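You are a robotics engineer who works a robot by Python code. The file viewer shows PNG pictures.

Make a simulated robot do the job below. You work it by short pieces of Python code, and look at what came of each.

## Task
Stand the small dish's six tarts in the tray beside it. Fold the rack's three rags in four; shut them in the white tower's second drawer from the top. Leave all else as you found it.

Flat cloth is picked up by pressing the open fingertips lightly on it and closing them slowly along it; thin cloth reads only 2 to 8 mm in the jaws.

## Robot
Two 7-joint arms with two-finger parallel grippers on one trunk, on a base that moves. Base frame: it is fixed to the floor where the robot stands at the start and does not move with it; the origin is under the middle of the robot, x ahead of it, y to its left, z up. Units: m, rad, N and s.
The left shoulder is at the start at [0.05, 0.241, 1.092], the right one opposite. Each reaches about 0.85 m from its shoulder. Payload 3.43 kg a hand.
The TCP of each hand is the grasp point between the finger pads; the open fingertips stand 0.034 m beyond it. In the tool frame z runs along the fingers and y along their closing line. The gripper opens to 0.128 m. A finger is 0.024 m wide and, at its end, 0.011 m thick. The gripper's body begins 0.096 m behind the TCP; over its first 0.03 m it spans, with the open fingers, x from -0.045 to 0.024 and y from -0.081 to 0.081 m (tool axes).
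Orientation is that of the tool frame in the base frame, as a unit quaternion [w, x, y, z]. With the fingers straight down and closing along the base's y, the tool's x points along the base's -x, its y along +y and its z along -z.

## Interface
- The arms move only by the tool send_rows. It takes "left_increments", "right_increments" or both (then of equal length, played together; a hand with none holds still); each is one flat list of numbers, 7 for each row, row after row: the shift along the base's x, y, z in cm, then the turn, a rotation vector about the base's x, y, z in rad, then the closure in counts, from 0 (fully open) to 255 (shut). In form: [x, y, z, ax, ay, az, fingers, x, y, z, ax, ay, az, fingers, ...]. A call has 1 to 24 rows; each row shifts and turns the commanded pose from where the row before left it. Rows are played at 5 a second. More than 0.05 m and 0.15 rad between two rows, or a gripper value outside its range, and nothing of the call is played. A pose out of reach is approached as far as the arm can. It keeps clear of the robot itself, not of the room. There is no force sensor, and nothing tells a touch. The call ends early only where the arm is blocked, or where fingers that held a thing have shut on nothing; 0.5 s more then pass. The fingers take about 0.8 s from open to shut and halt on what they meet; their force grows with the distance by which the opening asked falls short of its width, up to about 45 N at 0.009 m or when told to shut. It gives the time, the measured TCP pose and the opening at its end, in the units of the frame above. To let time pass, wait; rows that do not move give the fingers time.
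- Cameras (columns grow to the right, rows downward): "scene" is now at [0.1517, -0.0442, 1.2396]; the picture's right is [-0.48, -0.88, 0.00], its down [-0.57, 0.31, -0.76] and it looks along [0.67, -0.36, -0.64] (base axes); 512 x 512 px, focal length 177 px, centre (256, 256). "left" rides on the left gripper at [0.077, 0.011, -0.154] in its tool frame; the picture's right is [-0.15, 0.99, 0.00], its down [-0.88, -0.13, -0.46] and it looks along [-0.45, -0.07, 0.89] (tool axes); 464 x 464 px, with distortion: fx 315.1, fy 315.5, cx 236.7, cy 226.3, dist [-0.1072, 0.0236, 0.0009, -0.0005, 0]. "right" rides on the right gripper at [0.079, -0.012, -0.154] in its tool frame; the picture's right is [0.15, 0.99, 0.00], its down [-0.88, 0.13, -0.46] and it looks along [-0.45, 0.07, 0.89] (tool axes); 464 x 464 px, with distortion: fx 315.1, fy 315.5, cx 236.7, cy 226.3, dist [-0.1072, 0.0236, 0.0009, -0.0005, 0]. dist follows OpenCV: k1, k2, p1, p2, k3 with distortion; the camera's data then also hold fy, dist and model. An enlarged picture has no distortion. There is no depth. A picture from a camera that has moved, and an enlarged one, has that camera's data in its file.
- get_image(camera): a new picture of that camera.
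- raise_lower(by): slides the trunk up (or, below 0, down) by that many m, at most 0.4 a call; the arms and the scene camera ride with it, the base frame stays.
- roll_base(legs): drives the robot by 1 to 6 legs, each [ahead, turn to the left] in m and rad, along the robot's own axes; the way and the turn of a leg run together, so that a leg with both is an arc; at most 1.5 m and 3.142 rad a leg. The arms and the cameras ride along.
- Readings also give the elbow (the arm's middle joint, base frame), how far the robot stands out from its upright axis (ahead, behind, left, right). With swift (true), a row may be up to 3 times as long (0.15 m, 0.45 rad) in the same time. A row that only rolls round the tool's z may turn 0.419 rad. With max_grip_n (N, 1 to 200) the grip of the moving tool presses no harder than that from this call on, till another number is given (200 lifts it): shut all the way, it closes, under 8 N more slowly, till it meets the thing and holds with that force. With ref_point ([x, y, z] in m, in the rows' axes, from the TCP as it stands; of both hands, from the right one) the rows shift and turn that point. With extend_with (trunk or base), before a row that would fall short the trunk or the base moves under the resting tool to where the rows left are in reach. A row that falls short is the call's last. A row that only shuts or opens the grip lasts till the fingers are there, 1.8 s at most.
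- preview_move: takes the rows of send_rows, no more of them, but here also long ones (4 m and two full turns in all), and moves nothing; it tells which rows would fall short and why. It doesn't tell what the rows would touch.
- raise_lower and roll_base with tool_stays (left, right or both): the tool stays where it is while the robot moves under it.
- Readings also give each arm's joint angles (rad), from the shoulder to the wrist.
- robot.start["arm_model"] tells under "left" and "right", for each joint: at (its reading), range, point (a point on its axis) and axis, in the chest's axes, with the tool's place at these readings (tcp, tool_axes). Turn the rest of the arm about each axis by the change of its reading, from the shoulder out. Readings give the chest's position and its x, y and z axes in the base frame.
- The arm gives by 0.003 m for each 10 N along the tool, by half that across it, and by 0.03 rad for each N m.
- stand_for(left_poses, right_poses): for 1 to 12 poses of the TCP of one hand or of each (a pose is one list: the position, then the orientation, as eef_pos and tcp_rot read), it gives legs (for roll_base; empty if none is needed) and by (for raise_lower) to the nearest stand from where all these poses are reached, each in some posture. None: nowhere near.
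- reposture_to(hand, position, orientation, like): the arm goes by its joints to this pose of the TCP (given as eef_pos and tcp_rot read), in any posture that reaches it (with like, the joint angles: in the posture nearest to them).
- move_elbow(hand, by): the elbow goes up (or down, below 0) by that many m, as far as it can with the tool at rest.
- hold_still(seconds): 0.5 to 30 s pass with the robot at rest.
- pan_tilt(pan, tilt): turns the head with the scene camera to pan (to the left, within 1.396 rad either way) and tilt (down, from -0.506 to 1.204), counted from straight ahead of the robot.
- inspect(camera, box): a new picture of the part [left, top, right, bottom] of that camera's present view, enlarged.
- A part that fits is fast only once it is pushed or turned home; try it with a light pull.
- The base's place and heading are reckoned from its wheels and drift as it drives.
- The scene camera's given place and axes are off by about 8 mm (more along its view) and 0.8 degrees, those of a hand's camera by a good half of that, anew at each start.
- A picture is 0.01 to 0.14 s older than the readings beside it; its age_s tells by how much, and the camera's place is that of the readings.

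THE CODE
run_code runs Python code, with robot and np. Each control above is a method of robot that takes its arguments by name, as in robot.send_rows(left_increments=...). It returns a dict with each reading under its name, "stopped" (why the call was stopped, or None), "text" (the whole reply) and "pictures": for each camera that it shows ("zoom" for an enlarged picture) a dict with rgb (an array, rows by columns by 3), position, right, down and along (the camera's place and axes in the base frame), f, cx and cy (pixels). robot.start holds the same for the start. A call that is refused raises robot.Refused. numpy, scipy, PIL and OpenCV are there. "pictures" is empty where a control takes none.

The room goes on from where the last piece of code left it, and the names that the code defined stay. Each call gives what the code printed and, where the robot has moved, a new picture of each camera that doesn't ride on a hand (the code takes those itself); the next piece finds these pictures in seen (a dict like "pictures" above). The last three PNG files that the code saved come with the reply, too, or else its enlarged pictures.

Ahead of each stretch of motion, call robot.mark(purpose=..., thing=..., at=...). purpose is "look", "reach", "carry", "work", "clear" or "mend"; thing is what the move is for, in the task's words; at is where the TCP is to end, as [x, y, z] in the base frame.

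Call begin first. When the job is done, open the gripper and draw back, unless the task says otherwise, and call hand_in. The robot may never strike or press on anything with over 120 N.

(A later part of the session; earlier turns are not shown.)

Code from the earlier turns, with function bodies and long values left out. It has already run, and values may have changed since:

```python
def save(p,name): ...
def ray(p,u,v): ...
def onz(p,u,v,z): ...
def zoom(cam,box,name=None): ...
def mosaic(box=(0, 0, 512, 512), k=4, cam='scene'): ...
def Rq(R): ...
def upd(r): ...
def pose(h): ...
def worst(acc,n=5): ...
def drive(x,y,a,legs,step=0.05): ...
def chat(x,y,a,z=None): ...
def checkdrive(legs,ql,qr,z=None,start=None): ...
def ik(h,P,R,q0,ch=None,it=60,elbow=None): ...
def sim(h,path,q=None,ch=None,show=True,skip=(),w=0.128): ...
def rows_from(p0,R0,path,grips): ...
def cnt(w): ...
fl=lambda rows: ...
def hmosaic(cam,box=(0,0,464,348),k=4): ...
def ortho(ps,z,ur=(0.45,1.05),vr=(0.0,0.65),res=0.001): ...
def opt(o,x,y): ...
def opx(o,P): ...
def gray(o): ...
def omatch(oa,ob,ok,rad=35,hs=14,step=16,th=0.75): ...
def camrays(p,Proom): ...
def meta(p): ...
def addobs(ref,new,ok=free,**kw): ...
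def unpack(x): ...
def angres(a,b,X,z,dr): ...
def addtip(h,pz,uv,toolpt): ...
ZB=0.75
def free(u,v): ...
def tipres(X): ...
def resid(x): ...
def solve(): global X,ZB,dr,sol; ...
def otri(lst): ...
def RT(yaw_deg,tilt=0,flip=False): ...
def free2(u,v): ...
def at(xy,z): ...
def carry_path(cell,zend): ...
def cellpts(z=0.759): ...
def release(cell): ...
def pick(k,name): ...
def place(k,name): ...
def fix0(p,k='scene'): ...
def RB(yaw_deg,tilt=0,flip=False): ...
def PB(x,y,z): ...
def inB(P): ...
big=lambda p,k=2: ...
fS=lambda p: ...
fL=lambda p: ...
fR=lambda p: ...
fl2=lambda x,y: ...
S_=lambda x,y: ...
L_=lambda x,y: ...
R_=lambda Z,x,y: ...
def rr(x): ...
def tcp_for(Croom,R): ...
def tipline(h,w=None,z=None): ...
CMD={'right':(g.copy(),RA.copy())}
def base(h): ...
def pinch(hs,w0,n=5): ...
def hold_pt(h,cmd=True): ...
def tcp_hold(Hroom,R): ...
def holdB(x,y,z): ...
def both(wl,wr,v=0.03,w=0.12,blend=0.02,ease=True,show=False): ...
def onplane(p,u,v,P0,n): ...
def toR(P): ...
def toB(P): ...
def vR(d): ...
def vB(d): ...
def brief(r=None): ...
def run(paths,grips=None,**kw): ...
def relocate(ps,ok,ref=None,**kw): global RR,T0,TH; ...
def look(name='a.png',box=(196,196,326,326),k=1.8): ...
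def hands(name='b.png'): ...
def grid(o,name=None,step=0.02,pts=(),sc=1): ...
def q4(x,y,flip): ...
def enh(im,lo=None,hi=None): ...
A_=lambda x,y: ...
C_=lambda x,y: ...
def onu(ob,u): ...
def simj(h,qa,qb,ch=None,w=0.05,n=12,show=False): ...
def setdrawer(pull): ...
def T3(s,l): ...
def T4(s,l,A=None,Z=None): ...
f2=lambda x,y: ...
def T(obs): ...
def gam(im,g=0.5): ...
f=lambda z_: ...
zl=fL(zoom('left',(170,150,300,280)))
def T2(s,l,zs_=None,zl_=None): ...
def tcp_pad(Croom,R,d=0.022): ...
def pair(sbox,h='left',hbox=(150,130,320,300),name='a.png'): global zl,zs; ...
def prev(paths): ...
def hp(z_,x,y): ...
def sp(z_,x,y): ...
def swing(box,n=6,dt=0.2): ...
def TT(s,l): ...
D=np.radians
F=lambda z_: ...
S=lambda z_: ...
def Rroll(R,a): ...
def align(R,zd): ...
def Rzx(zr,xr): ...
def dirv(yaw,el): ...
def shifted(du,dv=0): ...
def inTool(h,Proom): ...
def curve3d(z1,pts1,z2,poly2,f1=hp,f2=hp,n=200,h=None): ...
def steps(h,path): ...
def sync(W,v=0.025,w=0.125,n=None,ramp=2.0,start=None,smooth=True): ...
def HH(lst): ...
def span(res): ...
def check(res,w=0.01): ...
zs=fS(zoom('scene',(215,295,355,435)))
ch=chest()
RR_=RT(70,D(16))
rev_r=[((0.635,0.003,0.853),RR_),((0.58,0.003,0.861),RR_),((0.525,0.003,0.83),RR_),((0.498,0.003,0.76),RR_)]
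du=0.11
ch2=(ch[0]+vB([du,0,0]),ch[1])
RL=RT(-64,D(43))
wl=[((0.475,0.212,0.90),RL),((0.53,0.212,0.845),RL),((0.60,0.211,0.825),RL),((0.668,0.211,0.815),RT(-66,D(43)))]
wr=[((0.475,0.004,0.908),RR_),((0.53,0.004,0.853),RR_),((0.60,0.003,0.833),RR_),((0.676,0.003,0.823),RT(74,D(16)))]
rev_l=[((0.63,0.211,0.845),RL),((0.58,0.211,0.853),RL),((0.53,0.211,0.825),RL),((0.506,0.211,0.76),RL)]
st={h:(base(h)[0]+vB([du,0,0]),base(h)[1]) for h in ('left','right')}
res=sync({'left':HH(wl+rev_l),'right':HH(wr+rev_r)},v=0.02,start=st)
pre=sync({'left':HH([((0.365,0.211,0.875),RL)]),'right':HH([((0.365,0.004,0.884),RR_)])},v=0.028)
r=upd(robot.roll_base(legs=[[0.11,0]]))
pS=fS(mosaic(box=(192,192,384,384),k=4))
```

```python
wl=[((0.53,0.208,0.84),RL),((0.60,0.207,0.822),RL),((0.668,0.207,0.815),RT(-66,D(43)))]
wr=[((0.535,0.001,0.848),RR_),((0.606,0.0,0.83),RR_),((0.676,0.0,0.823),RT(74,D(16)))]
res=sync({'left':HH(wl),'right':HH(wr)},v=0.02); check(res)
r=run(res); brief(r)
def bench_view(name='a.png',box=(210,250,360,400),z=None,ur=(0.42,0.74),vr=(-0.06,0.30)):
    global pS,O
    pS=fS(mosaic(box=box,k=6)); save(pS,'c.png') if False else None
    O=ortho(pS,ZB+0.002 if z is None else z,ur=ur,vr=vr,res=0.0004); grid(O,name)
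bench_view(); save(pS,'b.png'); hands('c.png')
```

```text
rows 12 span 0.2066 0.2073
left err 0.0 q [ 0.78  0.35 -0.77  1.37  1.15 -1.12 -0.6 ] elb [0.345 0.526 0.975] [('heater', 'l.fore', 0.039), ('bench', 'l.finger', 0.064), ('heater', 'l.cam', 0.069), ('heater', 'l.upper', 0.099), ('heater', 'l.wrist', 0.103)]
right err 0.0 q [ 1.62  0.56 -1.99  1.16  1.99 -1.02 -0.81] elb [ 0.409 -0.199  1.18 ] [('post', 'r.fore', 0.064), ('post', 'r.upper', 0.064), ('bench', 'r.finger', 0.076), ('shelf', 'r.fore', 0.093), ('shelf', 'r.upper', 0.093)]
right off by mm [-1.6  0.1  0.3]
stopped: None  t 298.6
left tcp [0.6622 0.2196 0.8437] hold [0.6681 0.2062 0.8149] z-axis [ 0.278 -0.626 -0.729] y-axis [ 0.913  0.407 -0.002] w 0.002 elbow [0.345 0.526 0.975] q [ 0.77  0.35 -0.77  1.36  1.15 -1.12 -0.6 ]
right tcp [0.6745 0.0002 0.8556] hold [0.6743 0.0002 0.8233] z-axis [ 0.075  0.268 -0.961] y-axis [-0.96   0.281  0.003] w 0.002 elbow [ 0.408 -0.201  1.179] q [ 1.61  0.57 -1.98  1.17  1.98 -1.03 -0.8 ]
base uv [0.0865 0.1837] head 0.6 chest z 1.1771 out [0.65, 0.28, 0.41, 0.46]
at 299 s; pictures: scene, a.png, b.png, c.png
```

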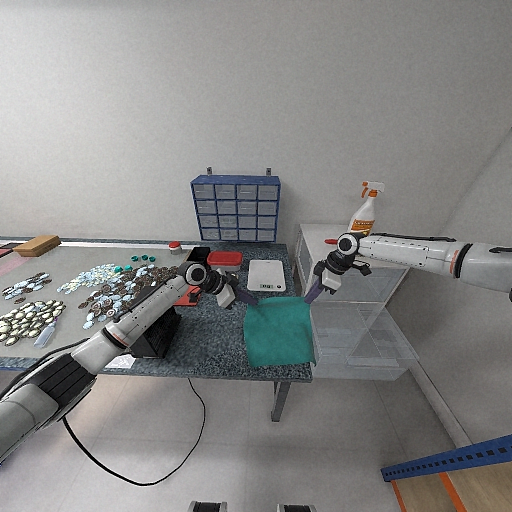

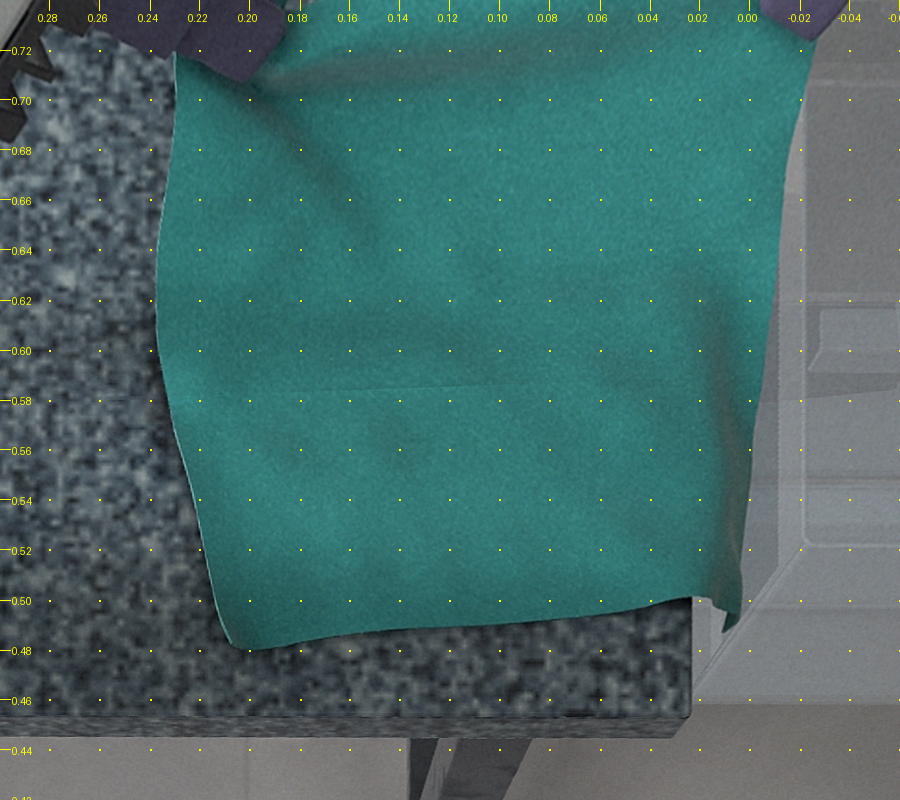

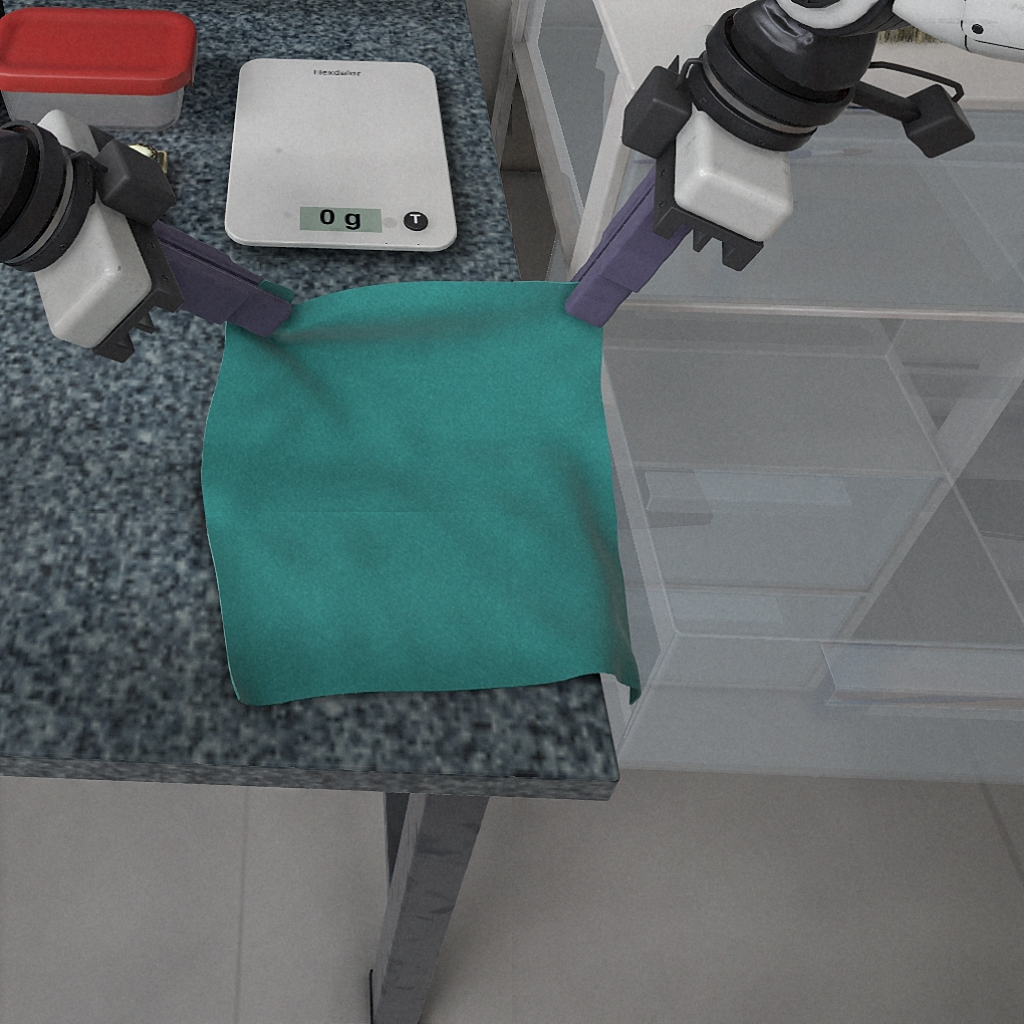

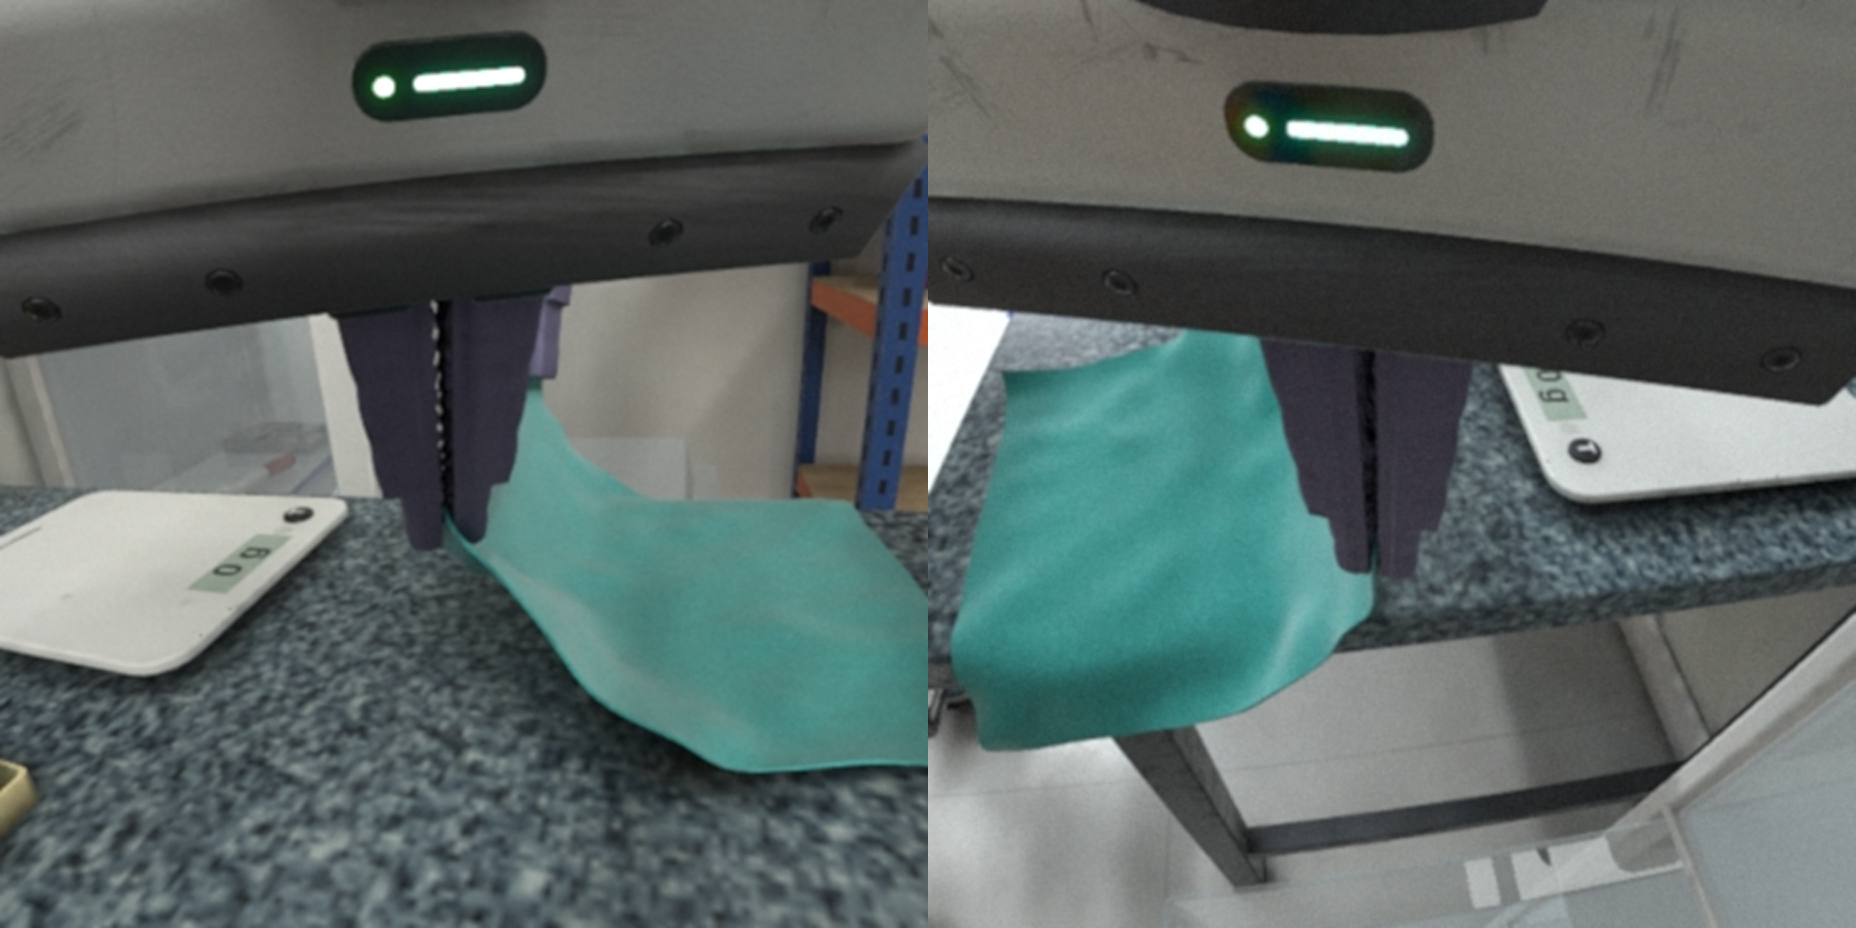

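```python
res=sync({'left':HH([((0.70,0.222,0.813),RT(-66,D(43)))]),'right':HH([((0.688,0.0145,0.823),RT(74,D(16)))])},v=0.012); check(res)
r=run(res); brief(r)
bench_view(); hands('c.png')
```

```text
rows 4 span 0.2073 0.2081
left err 0.0 q [ 0.84  0.32 -0.75  1.19  1.21 -1.12 -0.73] elb [0.36  0.515 0.988] [('heater', 'l.fore', 0.037), ('heater', 'l.cam', 0.054), ('bench', 'l.finger', 0.062), ('scale', 'l.finger', 0.079), ('heater', 'l.wrist', 0.091)]
right err 0.0 q [ 1.59  0.5  -1.96  1.08  1.99 -1.04 -0.83] elb [ 0.417 -0.182  1.175] [('bench', 'r.finger', 0.073), ('tower', 'r.body', 0.09), ('spray', 'r.body', 0.097), ('scale', 'r.finger', 0.098), ('tower', 'r.finger', 0.122)]
right off by mm [-1.5  0.6  0.1]
stopped: None  t 299.7
left tcp [0.6941 0.2353 0.8417] hold [0.7001 0.2219 0.8129] z-axis [ 0.278 -0.625 -0.729] y-axis [ 0.913  0.408 -0.002] w 0.002 elbow [0.36  0.515 0.988] q [ 0.84  0.31 -0.75  1.19  1.21 -1.12 -0.73]
right tcp [0.6865 0.0152 0.8554] hold [0.6863 0.0152 0.8231] z-axis [ 0.072  0.268 -0.961] y-axis [-0.96   0.28   0.006] w 0.002 elbow [ 0.417 -0.183  1.174] q [ 1.59  0.5  -1.96  1.09  1.99 -1.04 -0.82]
base uv [0.0865 0.1837] head 0.6 chest z 1.1771 out [0.66, 0.28, 0.4, 0.44]
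at 300 s; pictures: scene, a.png, c.png
```

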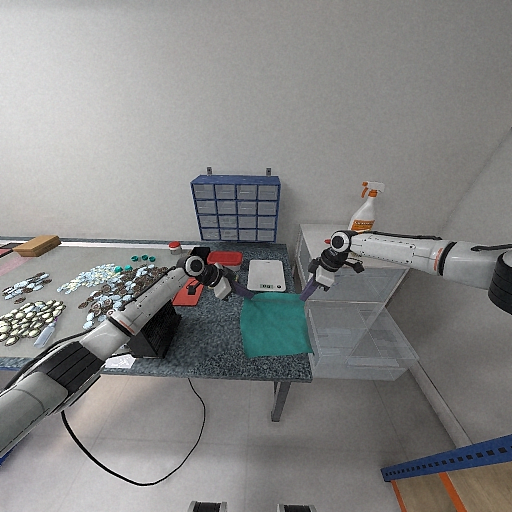

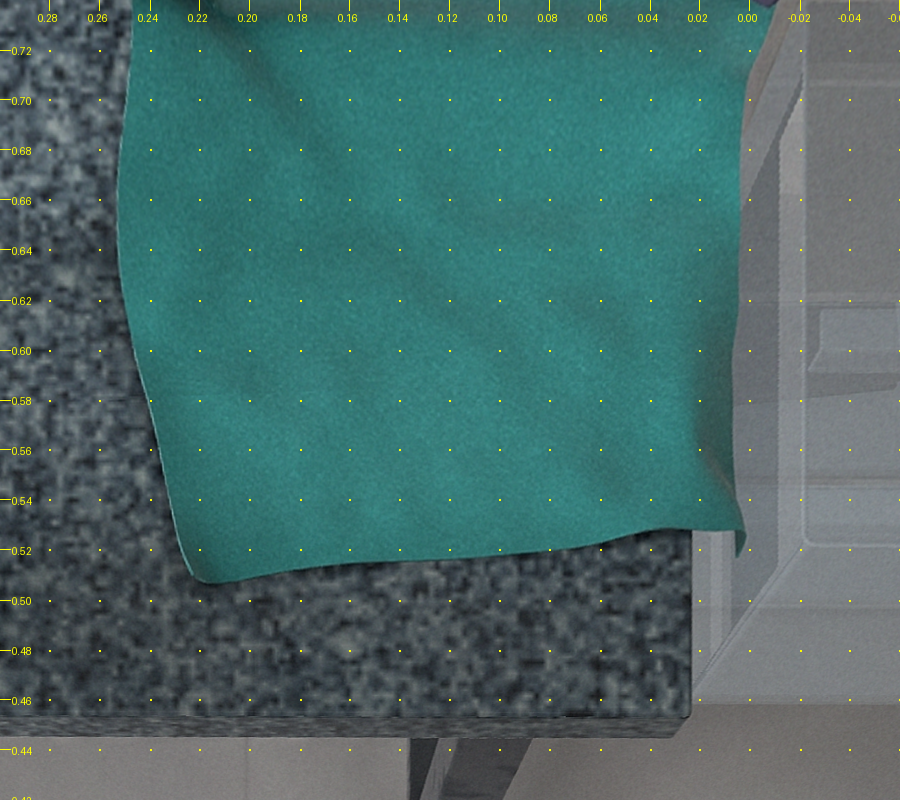

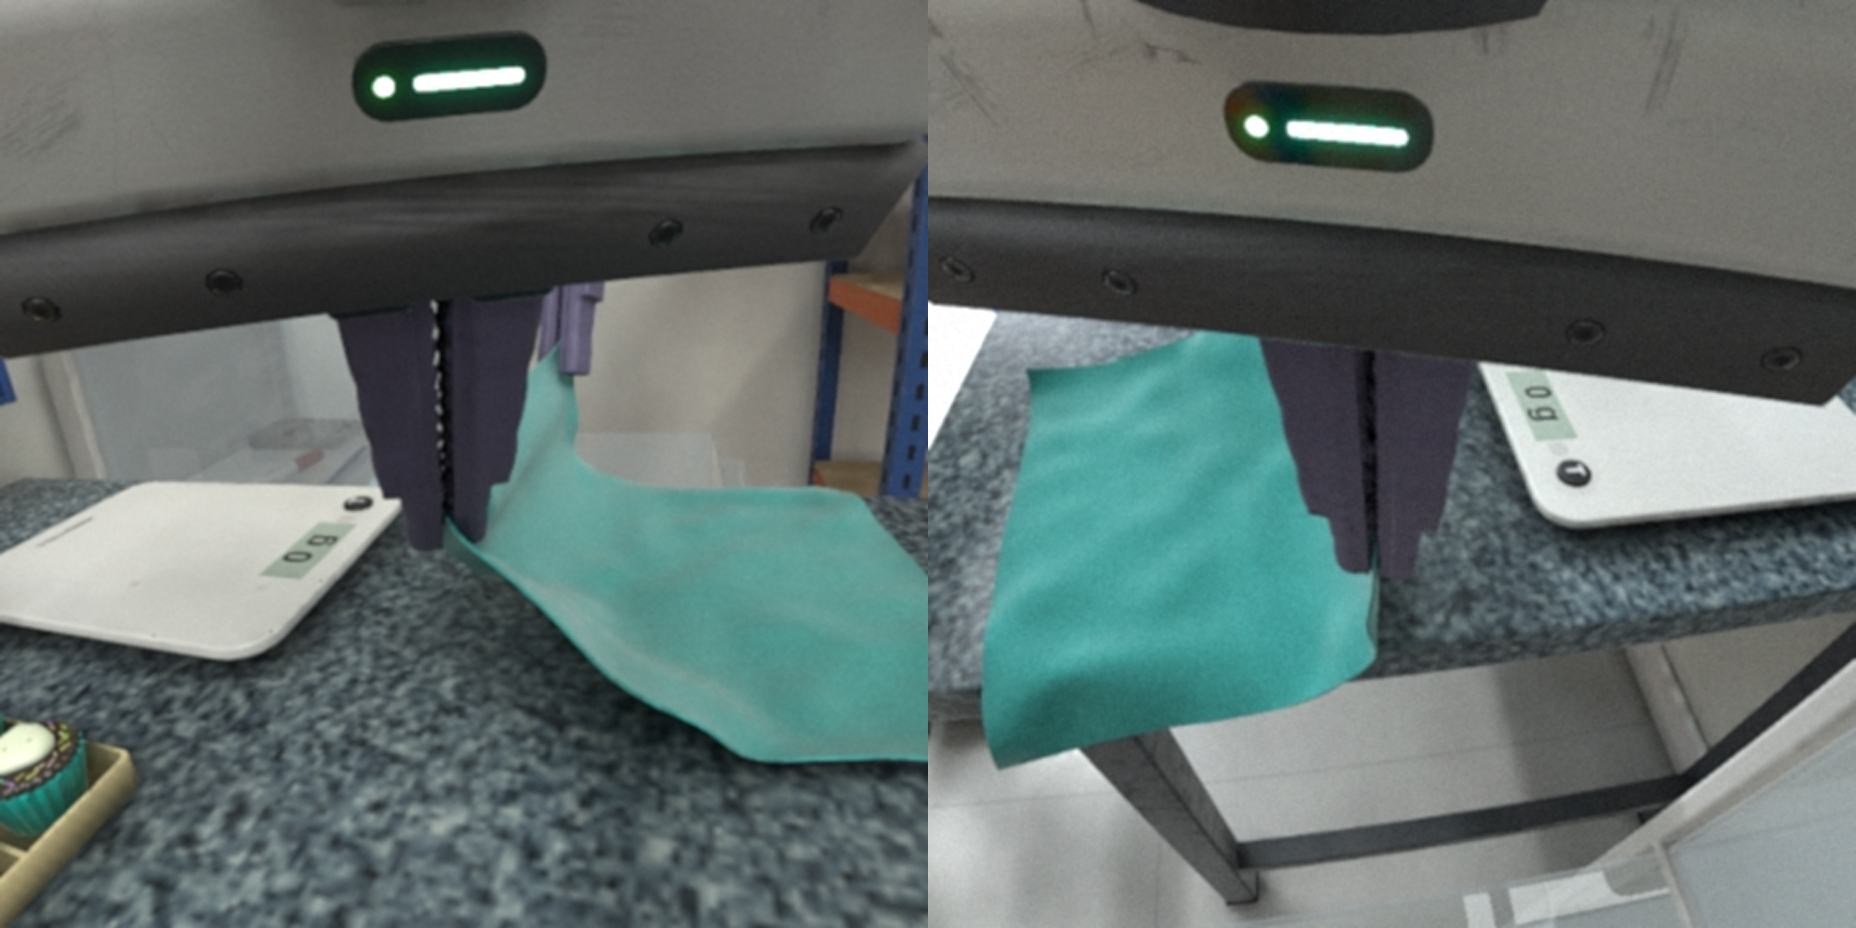

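```python
pair((235,280,325,370),'right',(230,60,460,290))
```

```text
at 300 s; pictures: a.png
```

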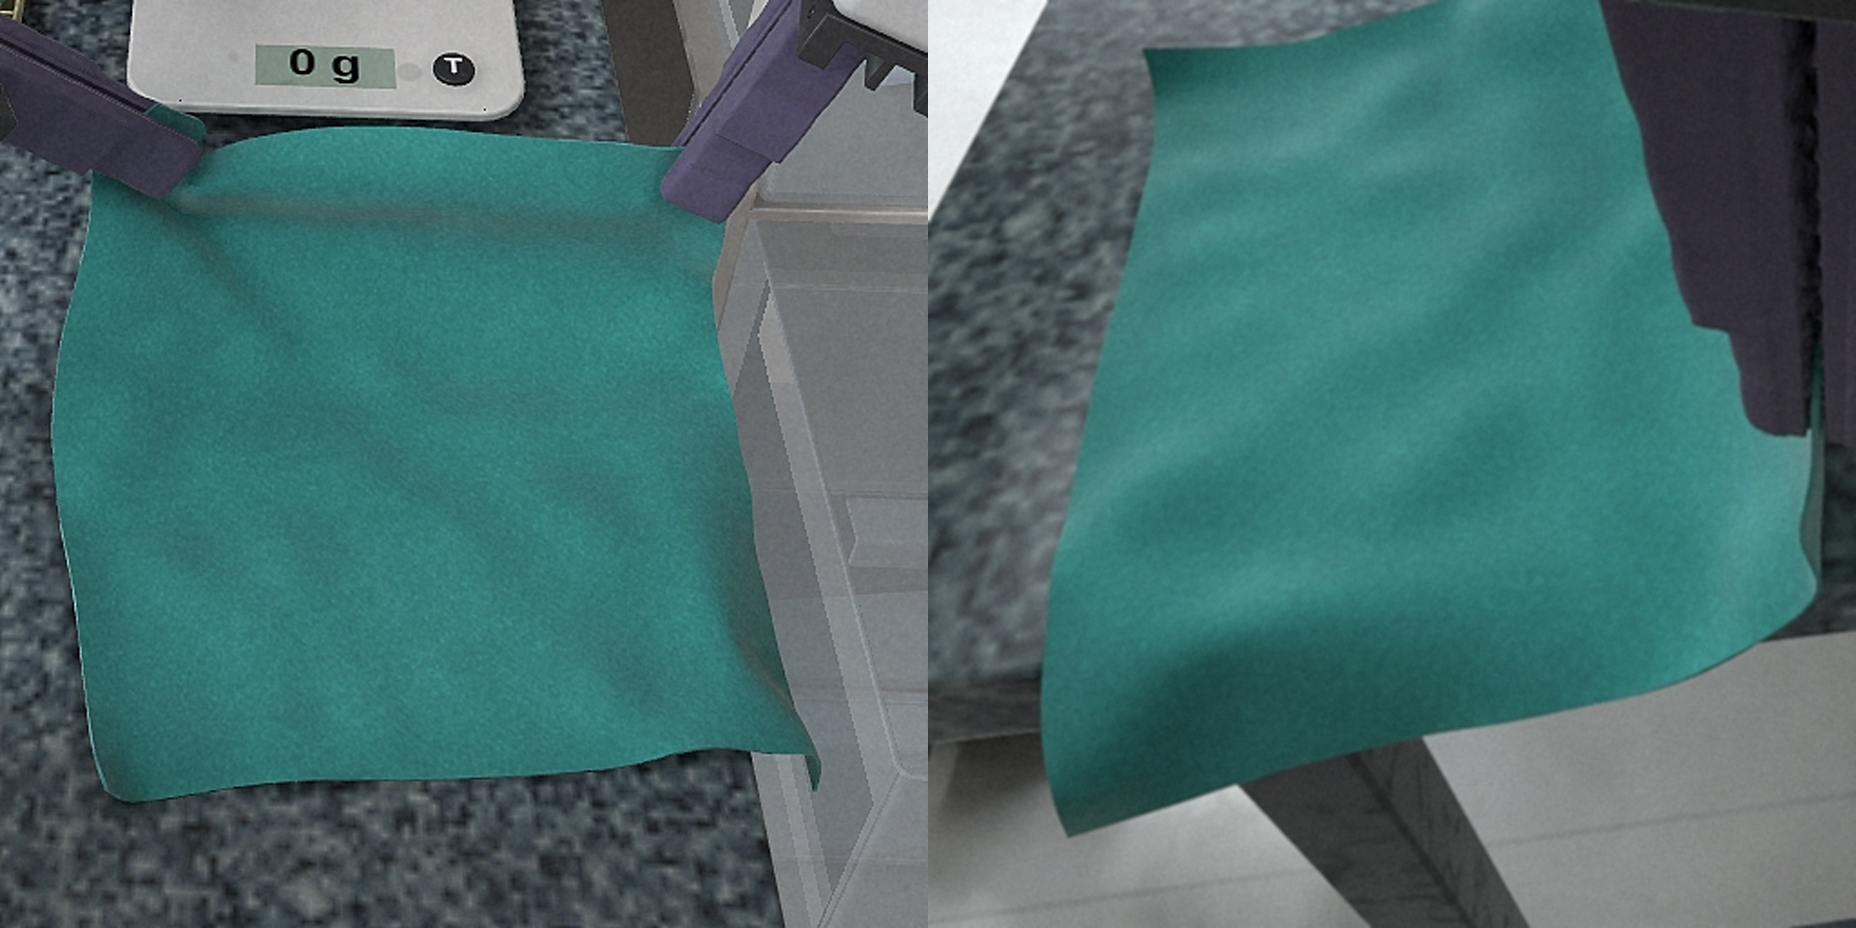

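```python
print('NR',TT((816,792),(1068,836)),'NL',TT((102,785),(1143,48)))
_=curve3d(zl,[(1150-928,812),(1250-928,783),(1400-928,742),(1550-928,715),(1700-928,680)],zs,[(816,792),(818,760),(790,700),(765,600),(750,500),(728,390),(712,280)],f2=sp)
```

```text
NR (array([ 0.529, -0.003,  0.723]), array([0.0003, 0.0003])) NL (array([0.505, 0.223, 0.761]), array([0.0014, 0.0014]))
(222, 812) [805. 732.] [ 0.546 -0.002  0.727] 0.0001 
(322, 783) [782. 670.] [0.566 0.001 0.728] 0.0001 
(472, 742) [760. 567.] [0.598 0.003 0.735] 0.0001 
(622, 715) [745. 475.] [0.63  0.002 0.74 ] 0.0 
(772, 680) [728. 387.] [0.663 0.003 0.746] 0.0
at 300 s; pictures: none, as the robot has not moved
```

```python
RL=RT(-70,D(45)); RR_=RT(72,D(16))
wl=[((0.665,0.217,0.838),RL),((0.615,0.211,0.852),RL),((0.555,0.204,0.823),RL),((0.535,0.201,0.79),RL)]
wr=[((0.668,0.009,0.848),RR_),((0.638,0.003,0.86),RR_),((0.576,-0.004,0.828),RR_),((0.555,-0.007,0.792),RR_)]
res=sync({'left':HH(wl),'right':HH(wr)},v=0.02); check(res)
robot.mark(purpose='work',thing='teal rag',at=[float(x) for x in res['left'][-1][0]])
r=run(res); brief(r)
bench_view(); hands('c.png'); save(pS,'b.png')
```

```text
rows 12 span 0.2081 0.2097
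left err 0.0 q [ 0.46  0.55 -0.79  1.86  1.04 -1.05 -0.45] elb [0.261 0.581 0.941] [('heater', 'l.fore', 0.038), ('bench', 'l.finger', 0.039), ('heater', 'l.cam', 0.053), ('heater', 'l.wrist', 0.082), ('scale', 'l.finger', 0.084)]
right err 0.0 q [ 1.69  0.83 -2.14  1.76  1.69 -0.82 -0.41] elb [ 0.359 -0.267  1.193] [('bench', 'r.finger', 0.049), ('leg', 'r.finger', 0.081), ('tower', 'r.body', 0.095), ('post', 'r.fore', 0.099), ('post', 'r.upper', 0.099)]
right off by mm [-1.3  0.4 -0.3]
stopped: None  t 302.8
left tcp [0.53   0.2152 0.8183] hold [0.5354 0.2006 0.79  ] z-axis [ 0.245 -0.663 -0.707] y-axis [0.939 0.344 0.002] w 0.002 elbow [0.261 0.581 0.939] q [ 0.46  0.55 -0.78  1.86  1.04 -1.05 -0.45]
right tcp [ 0.5538 -0.0065  0.824 ] hold [ 0.5536 -0.0064  0.7917] z-axis [ 0.081  0.265 -0.961] y-axis [-0.95   0.311  0.006] w 0.002 elbow [ 0.359 -0.268  1.191] q [ 1.69  0.83 -2.14  1.76  1.69 -0.82 -0.41]
base uv [0.0865 0.1837] head 0.6 chest z 1.1758 out [0.53, 0.28, 0.46, 0.53]
at 303 s; pictures: scene, a.png, c.png, b.png
```

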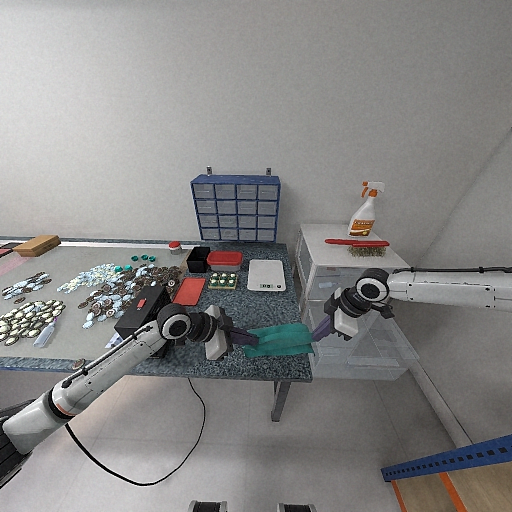

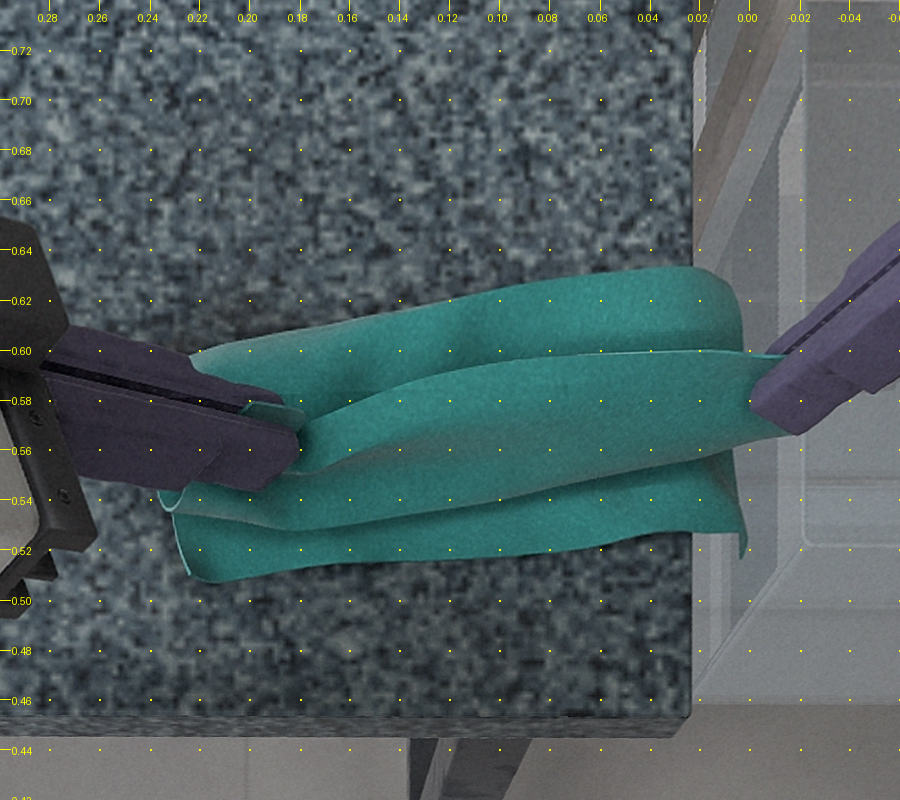

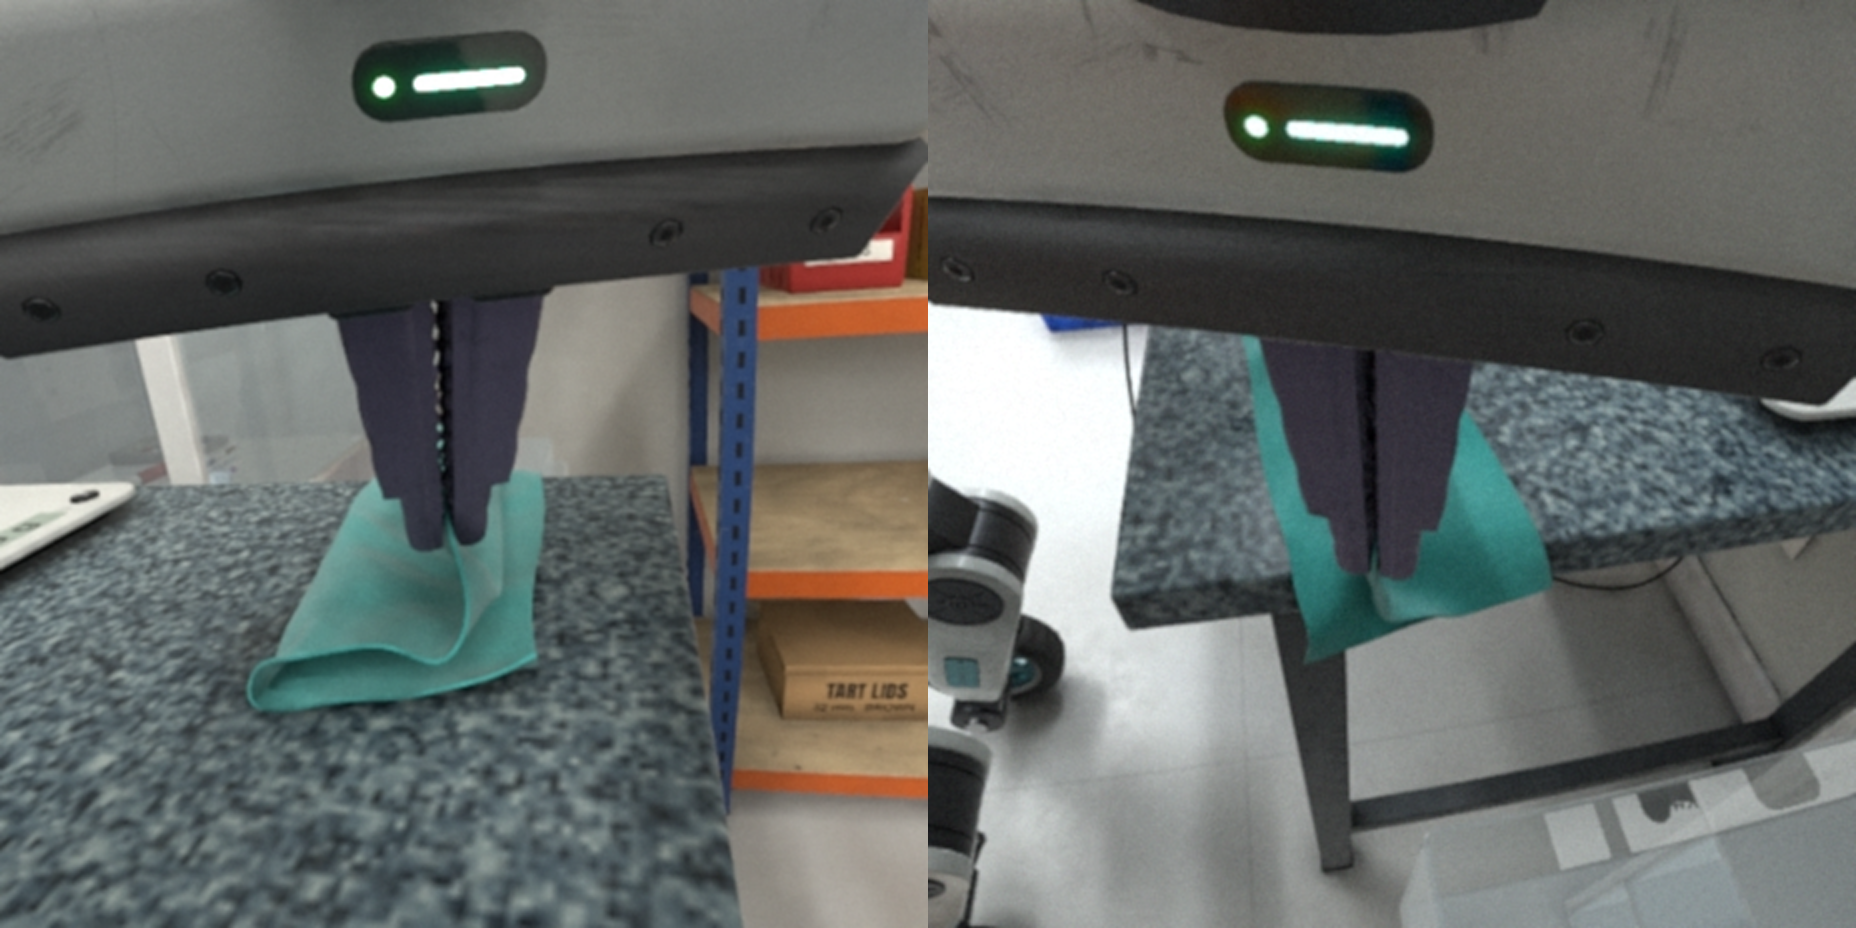

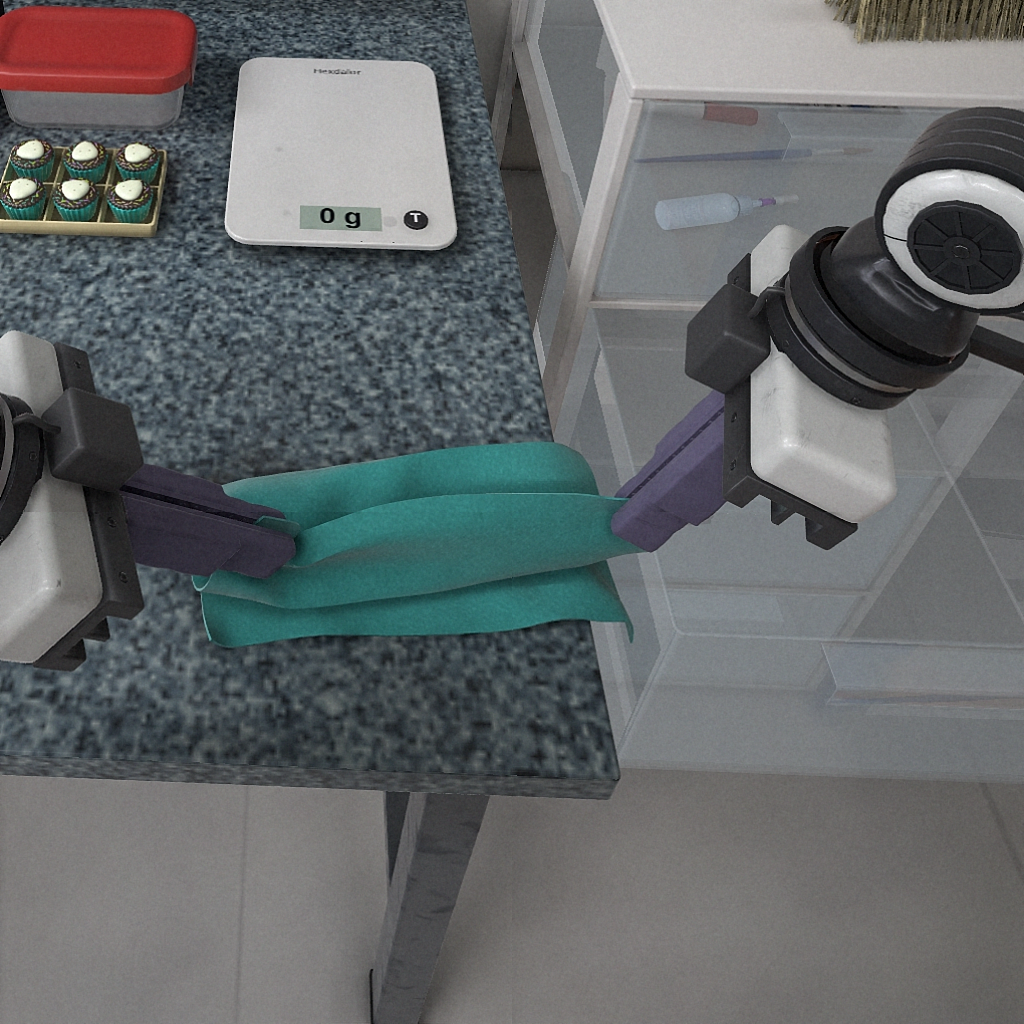

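```python
zl2=fL(zoom('left',(180,70,360,250))); zr2=fR(zoom('right',(130,80,310,260))); save(np.hstack([F(zl2),F(zr2)]),'b.png')
zs=fS(zoom('scene',(232,295,327,390))); save(S(zs),'a.png')
```

```text
at 303 s; pictures: b.png, a.png
```

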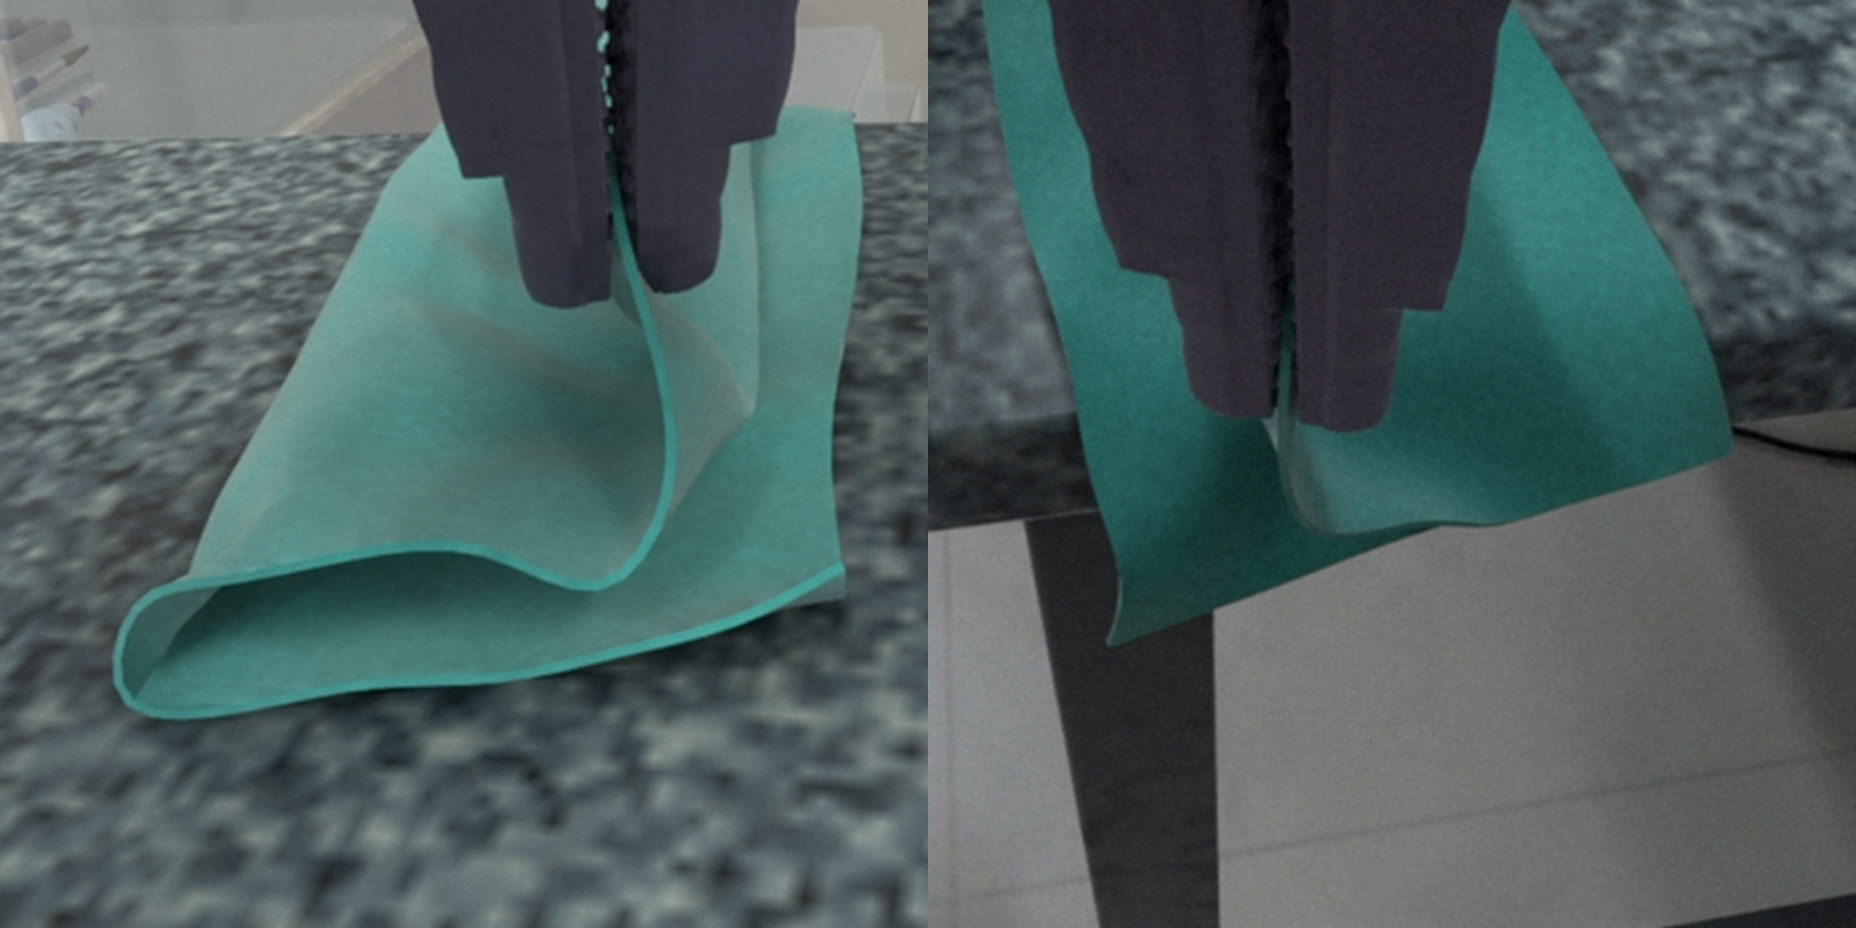

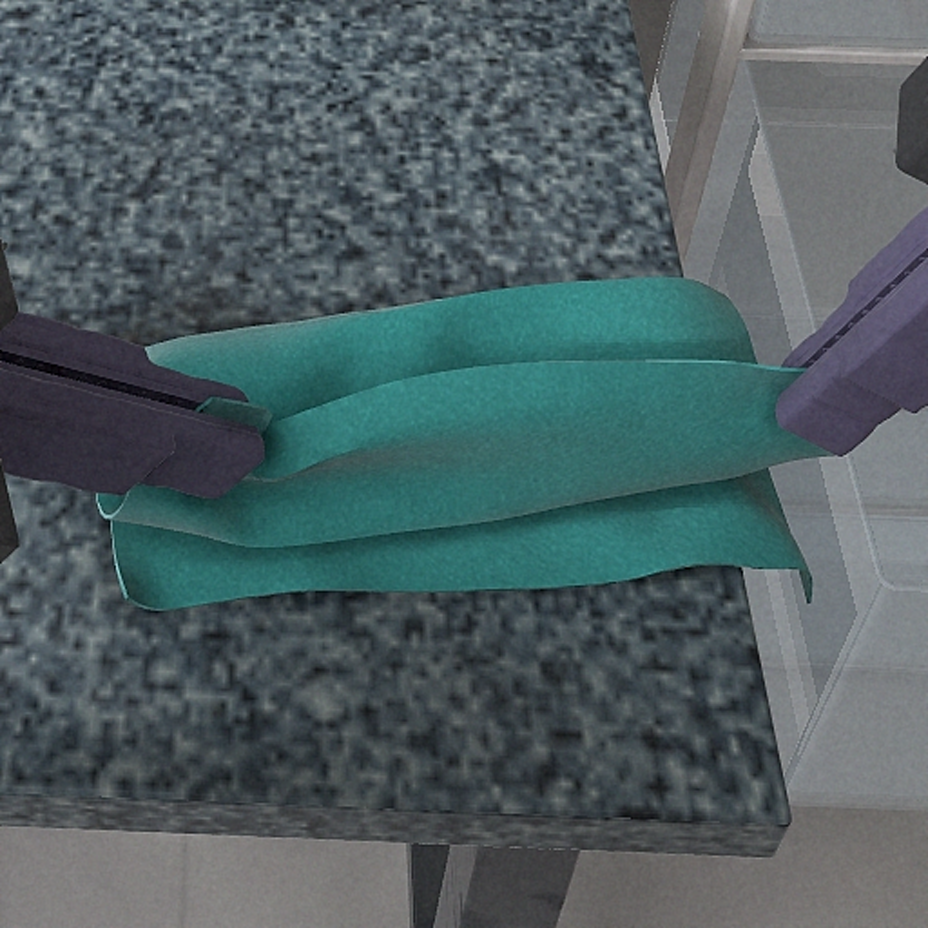

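```python
def on_v(obs,v):
    z_,a,b=obs; o=toR(np.array(z_['position'])); d=ray(z_,a,b); d=vR(d[1] if isinstance(d,tuple) else d)
    return o+d*(v-o[1])/d[1]
pts=[(842,568,.224),(740,618,.229),(520,678,.235),(350,690,.24),(180,716,.245),(135,705,.246),(117,660,.246),(135,610,.245),(190,583,.244),(400,546,.24),(500,555,.238),(590,588,.236),(640,560,.235),(670,470,.233),(655,350,.229),(630,250,.223),(615,185,.216)]
P=np.array([on_v(hp(zl2,a,b),v) for a,b,v in pts]); print(P.round(3)); d=np.linalg.norm(np.diff(P,axis=0),axis=1); print(np.cumsum(d).round(3))
print(inTool('left',P[-1]))
print('corner',toR(pose('left')[0]+pose('left')[1]@[-0.017,0,0.012]))
print(T([sp(zs,108,517),hp(zl2,668,490)]), T([sp(zs,126,598),hp(zl2,842,568)]))
for a,b in [(1110,645),(1732,452),(1500,523),(1330,533),(1285,470)]: print(a,b,on_v(hp(zr2,a-928,b),-0.002).round(3))
```

```text
[[0.506 0.224 0.762]
 [0.518 0.229 0.757]
 [0.545 0.235 0.751]
 [0.565 0.24  0.752]
 [0.586 0.245 0.75 ]
 [0.592 0.246 0.752]
 [0.593 0.246 0.759]
 [0.589 0.245 0.765]
 [0.581 0.244 0.769]
 [0.555 0.24  0.773]
 [0.543 0.238 0.771]
 [0.534 0.236 0.766]
 [0.527 0.235 0.769]
 [0.523 0.233 0.78 ]
 [0.524 0.229 0.793]
 [0.528 0.223 0.803]
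 [0.531 0.216 0.809]]
[0.014 0.042 0.063 0.085 0.091 0.097 0.105 0.114 0.141 0.153 0.164 0.171
 0.183 0.197 0.209 0.218]
[0.0072 0.0009 0.0065]
corner [0.537  0.196  0.8218]
(array([0.524, 0.23 , 0.776]), array([0.0007, 0.0007])) (array([0.505, 0.224, 0.761]), array([0.0004, 0.0004]))
1110 645 [ 0.528 -0.002  0.718]
1732 452 [ 0.627 -0.002  0.752]
1500 523 [ 0.591 -0.002  0.74 ]
1330 533 [ 0.563 -0.002  0.744]
1285 470 [ 0.556 -0.002  0.764]
at 303 s; pictures: none, as the robot has not moved
```

```python
wl=[((0.565,0.205,0.833),RL),((0.62,0.212,0.838),RL),((0.678,0.219,0.803),RL)]
wr=[((0.588,-0.003,0.84),RR_),((0.645,0.004,0.845),RR_),((0.70,0.011,0.808),RR_)]
res=sync({'left':HH(wl),'right':HH(wr)},v=0.022); check(res)
robot.mark(purpose='mend',thing='teal rag',at=[float(x) for x in res['left'][-1][0]])
r=run(res); brief(r)
bench_view(); hands('c.png')
```

```text
rows 10 span 0.209 0.2096
left err 0.0 q [ 0.78  0.35 -0.74  1.24  1.26 -1.11 -0.81] elb [0.347 0.524 0.976] [('heater', 'l.fore', 0.026), ('bench', 'l.finger', 0.045), ('heater', 'l.cam', 0.049), ('heater', 'l.wrist', 0.074), ('scale', 'l.finger', 0.093)]
right err 0.0 q [ 1.55  0.46 -1.96  0.99  2.   -1.04 -0.84] elb [ 0.422 -0.171  1.163] [('bench', 'r.finger', 0.056), ('tower', 'r.body', 0.072), ('scale', 'r.finger', 0.082), ('spray', 'r.body', 0.087), ('leg', 'r.finger', 0.088)]
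right off by mm [-1.6  0.5 -0.2]
stopped: None  t 305.3
left tcp [0.6729 0.2326 0.8315] hold [0.6782 0.218  0.8032] z-axis [ 0.243 -0.665 -0.706] y-axis [0.94  0.342 0.001] w 0.002 elbow [0.347 0.523 0.976] q [ 0.78  0.35 -0.74  1.24  1.26 -1.11 -0.81]
right tcp [0.6984 0.0116 0.8401] hold [0.6984 0.0117 0.8078] z-axis [ 0.084  0.267 -0.96 ] y-axis [-0.951  0.308  0.002] w 0.002 elbow [ 0.421 -0.174  1.162] q [ 1.55  0.47 -1.95  1.    2.   -1.03 -0.84]
base uv [0.0865 0.1837] head 0.6 chest z 1.1756 out [0.68, 0.28, 0.41, 0.44]
at 306 s; pictures: scene, a.png, c.png
```

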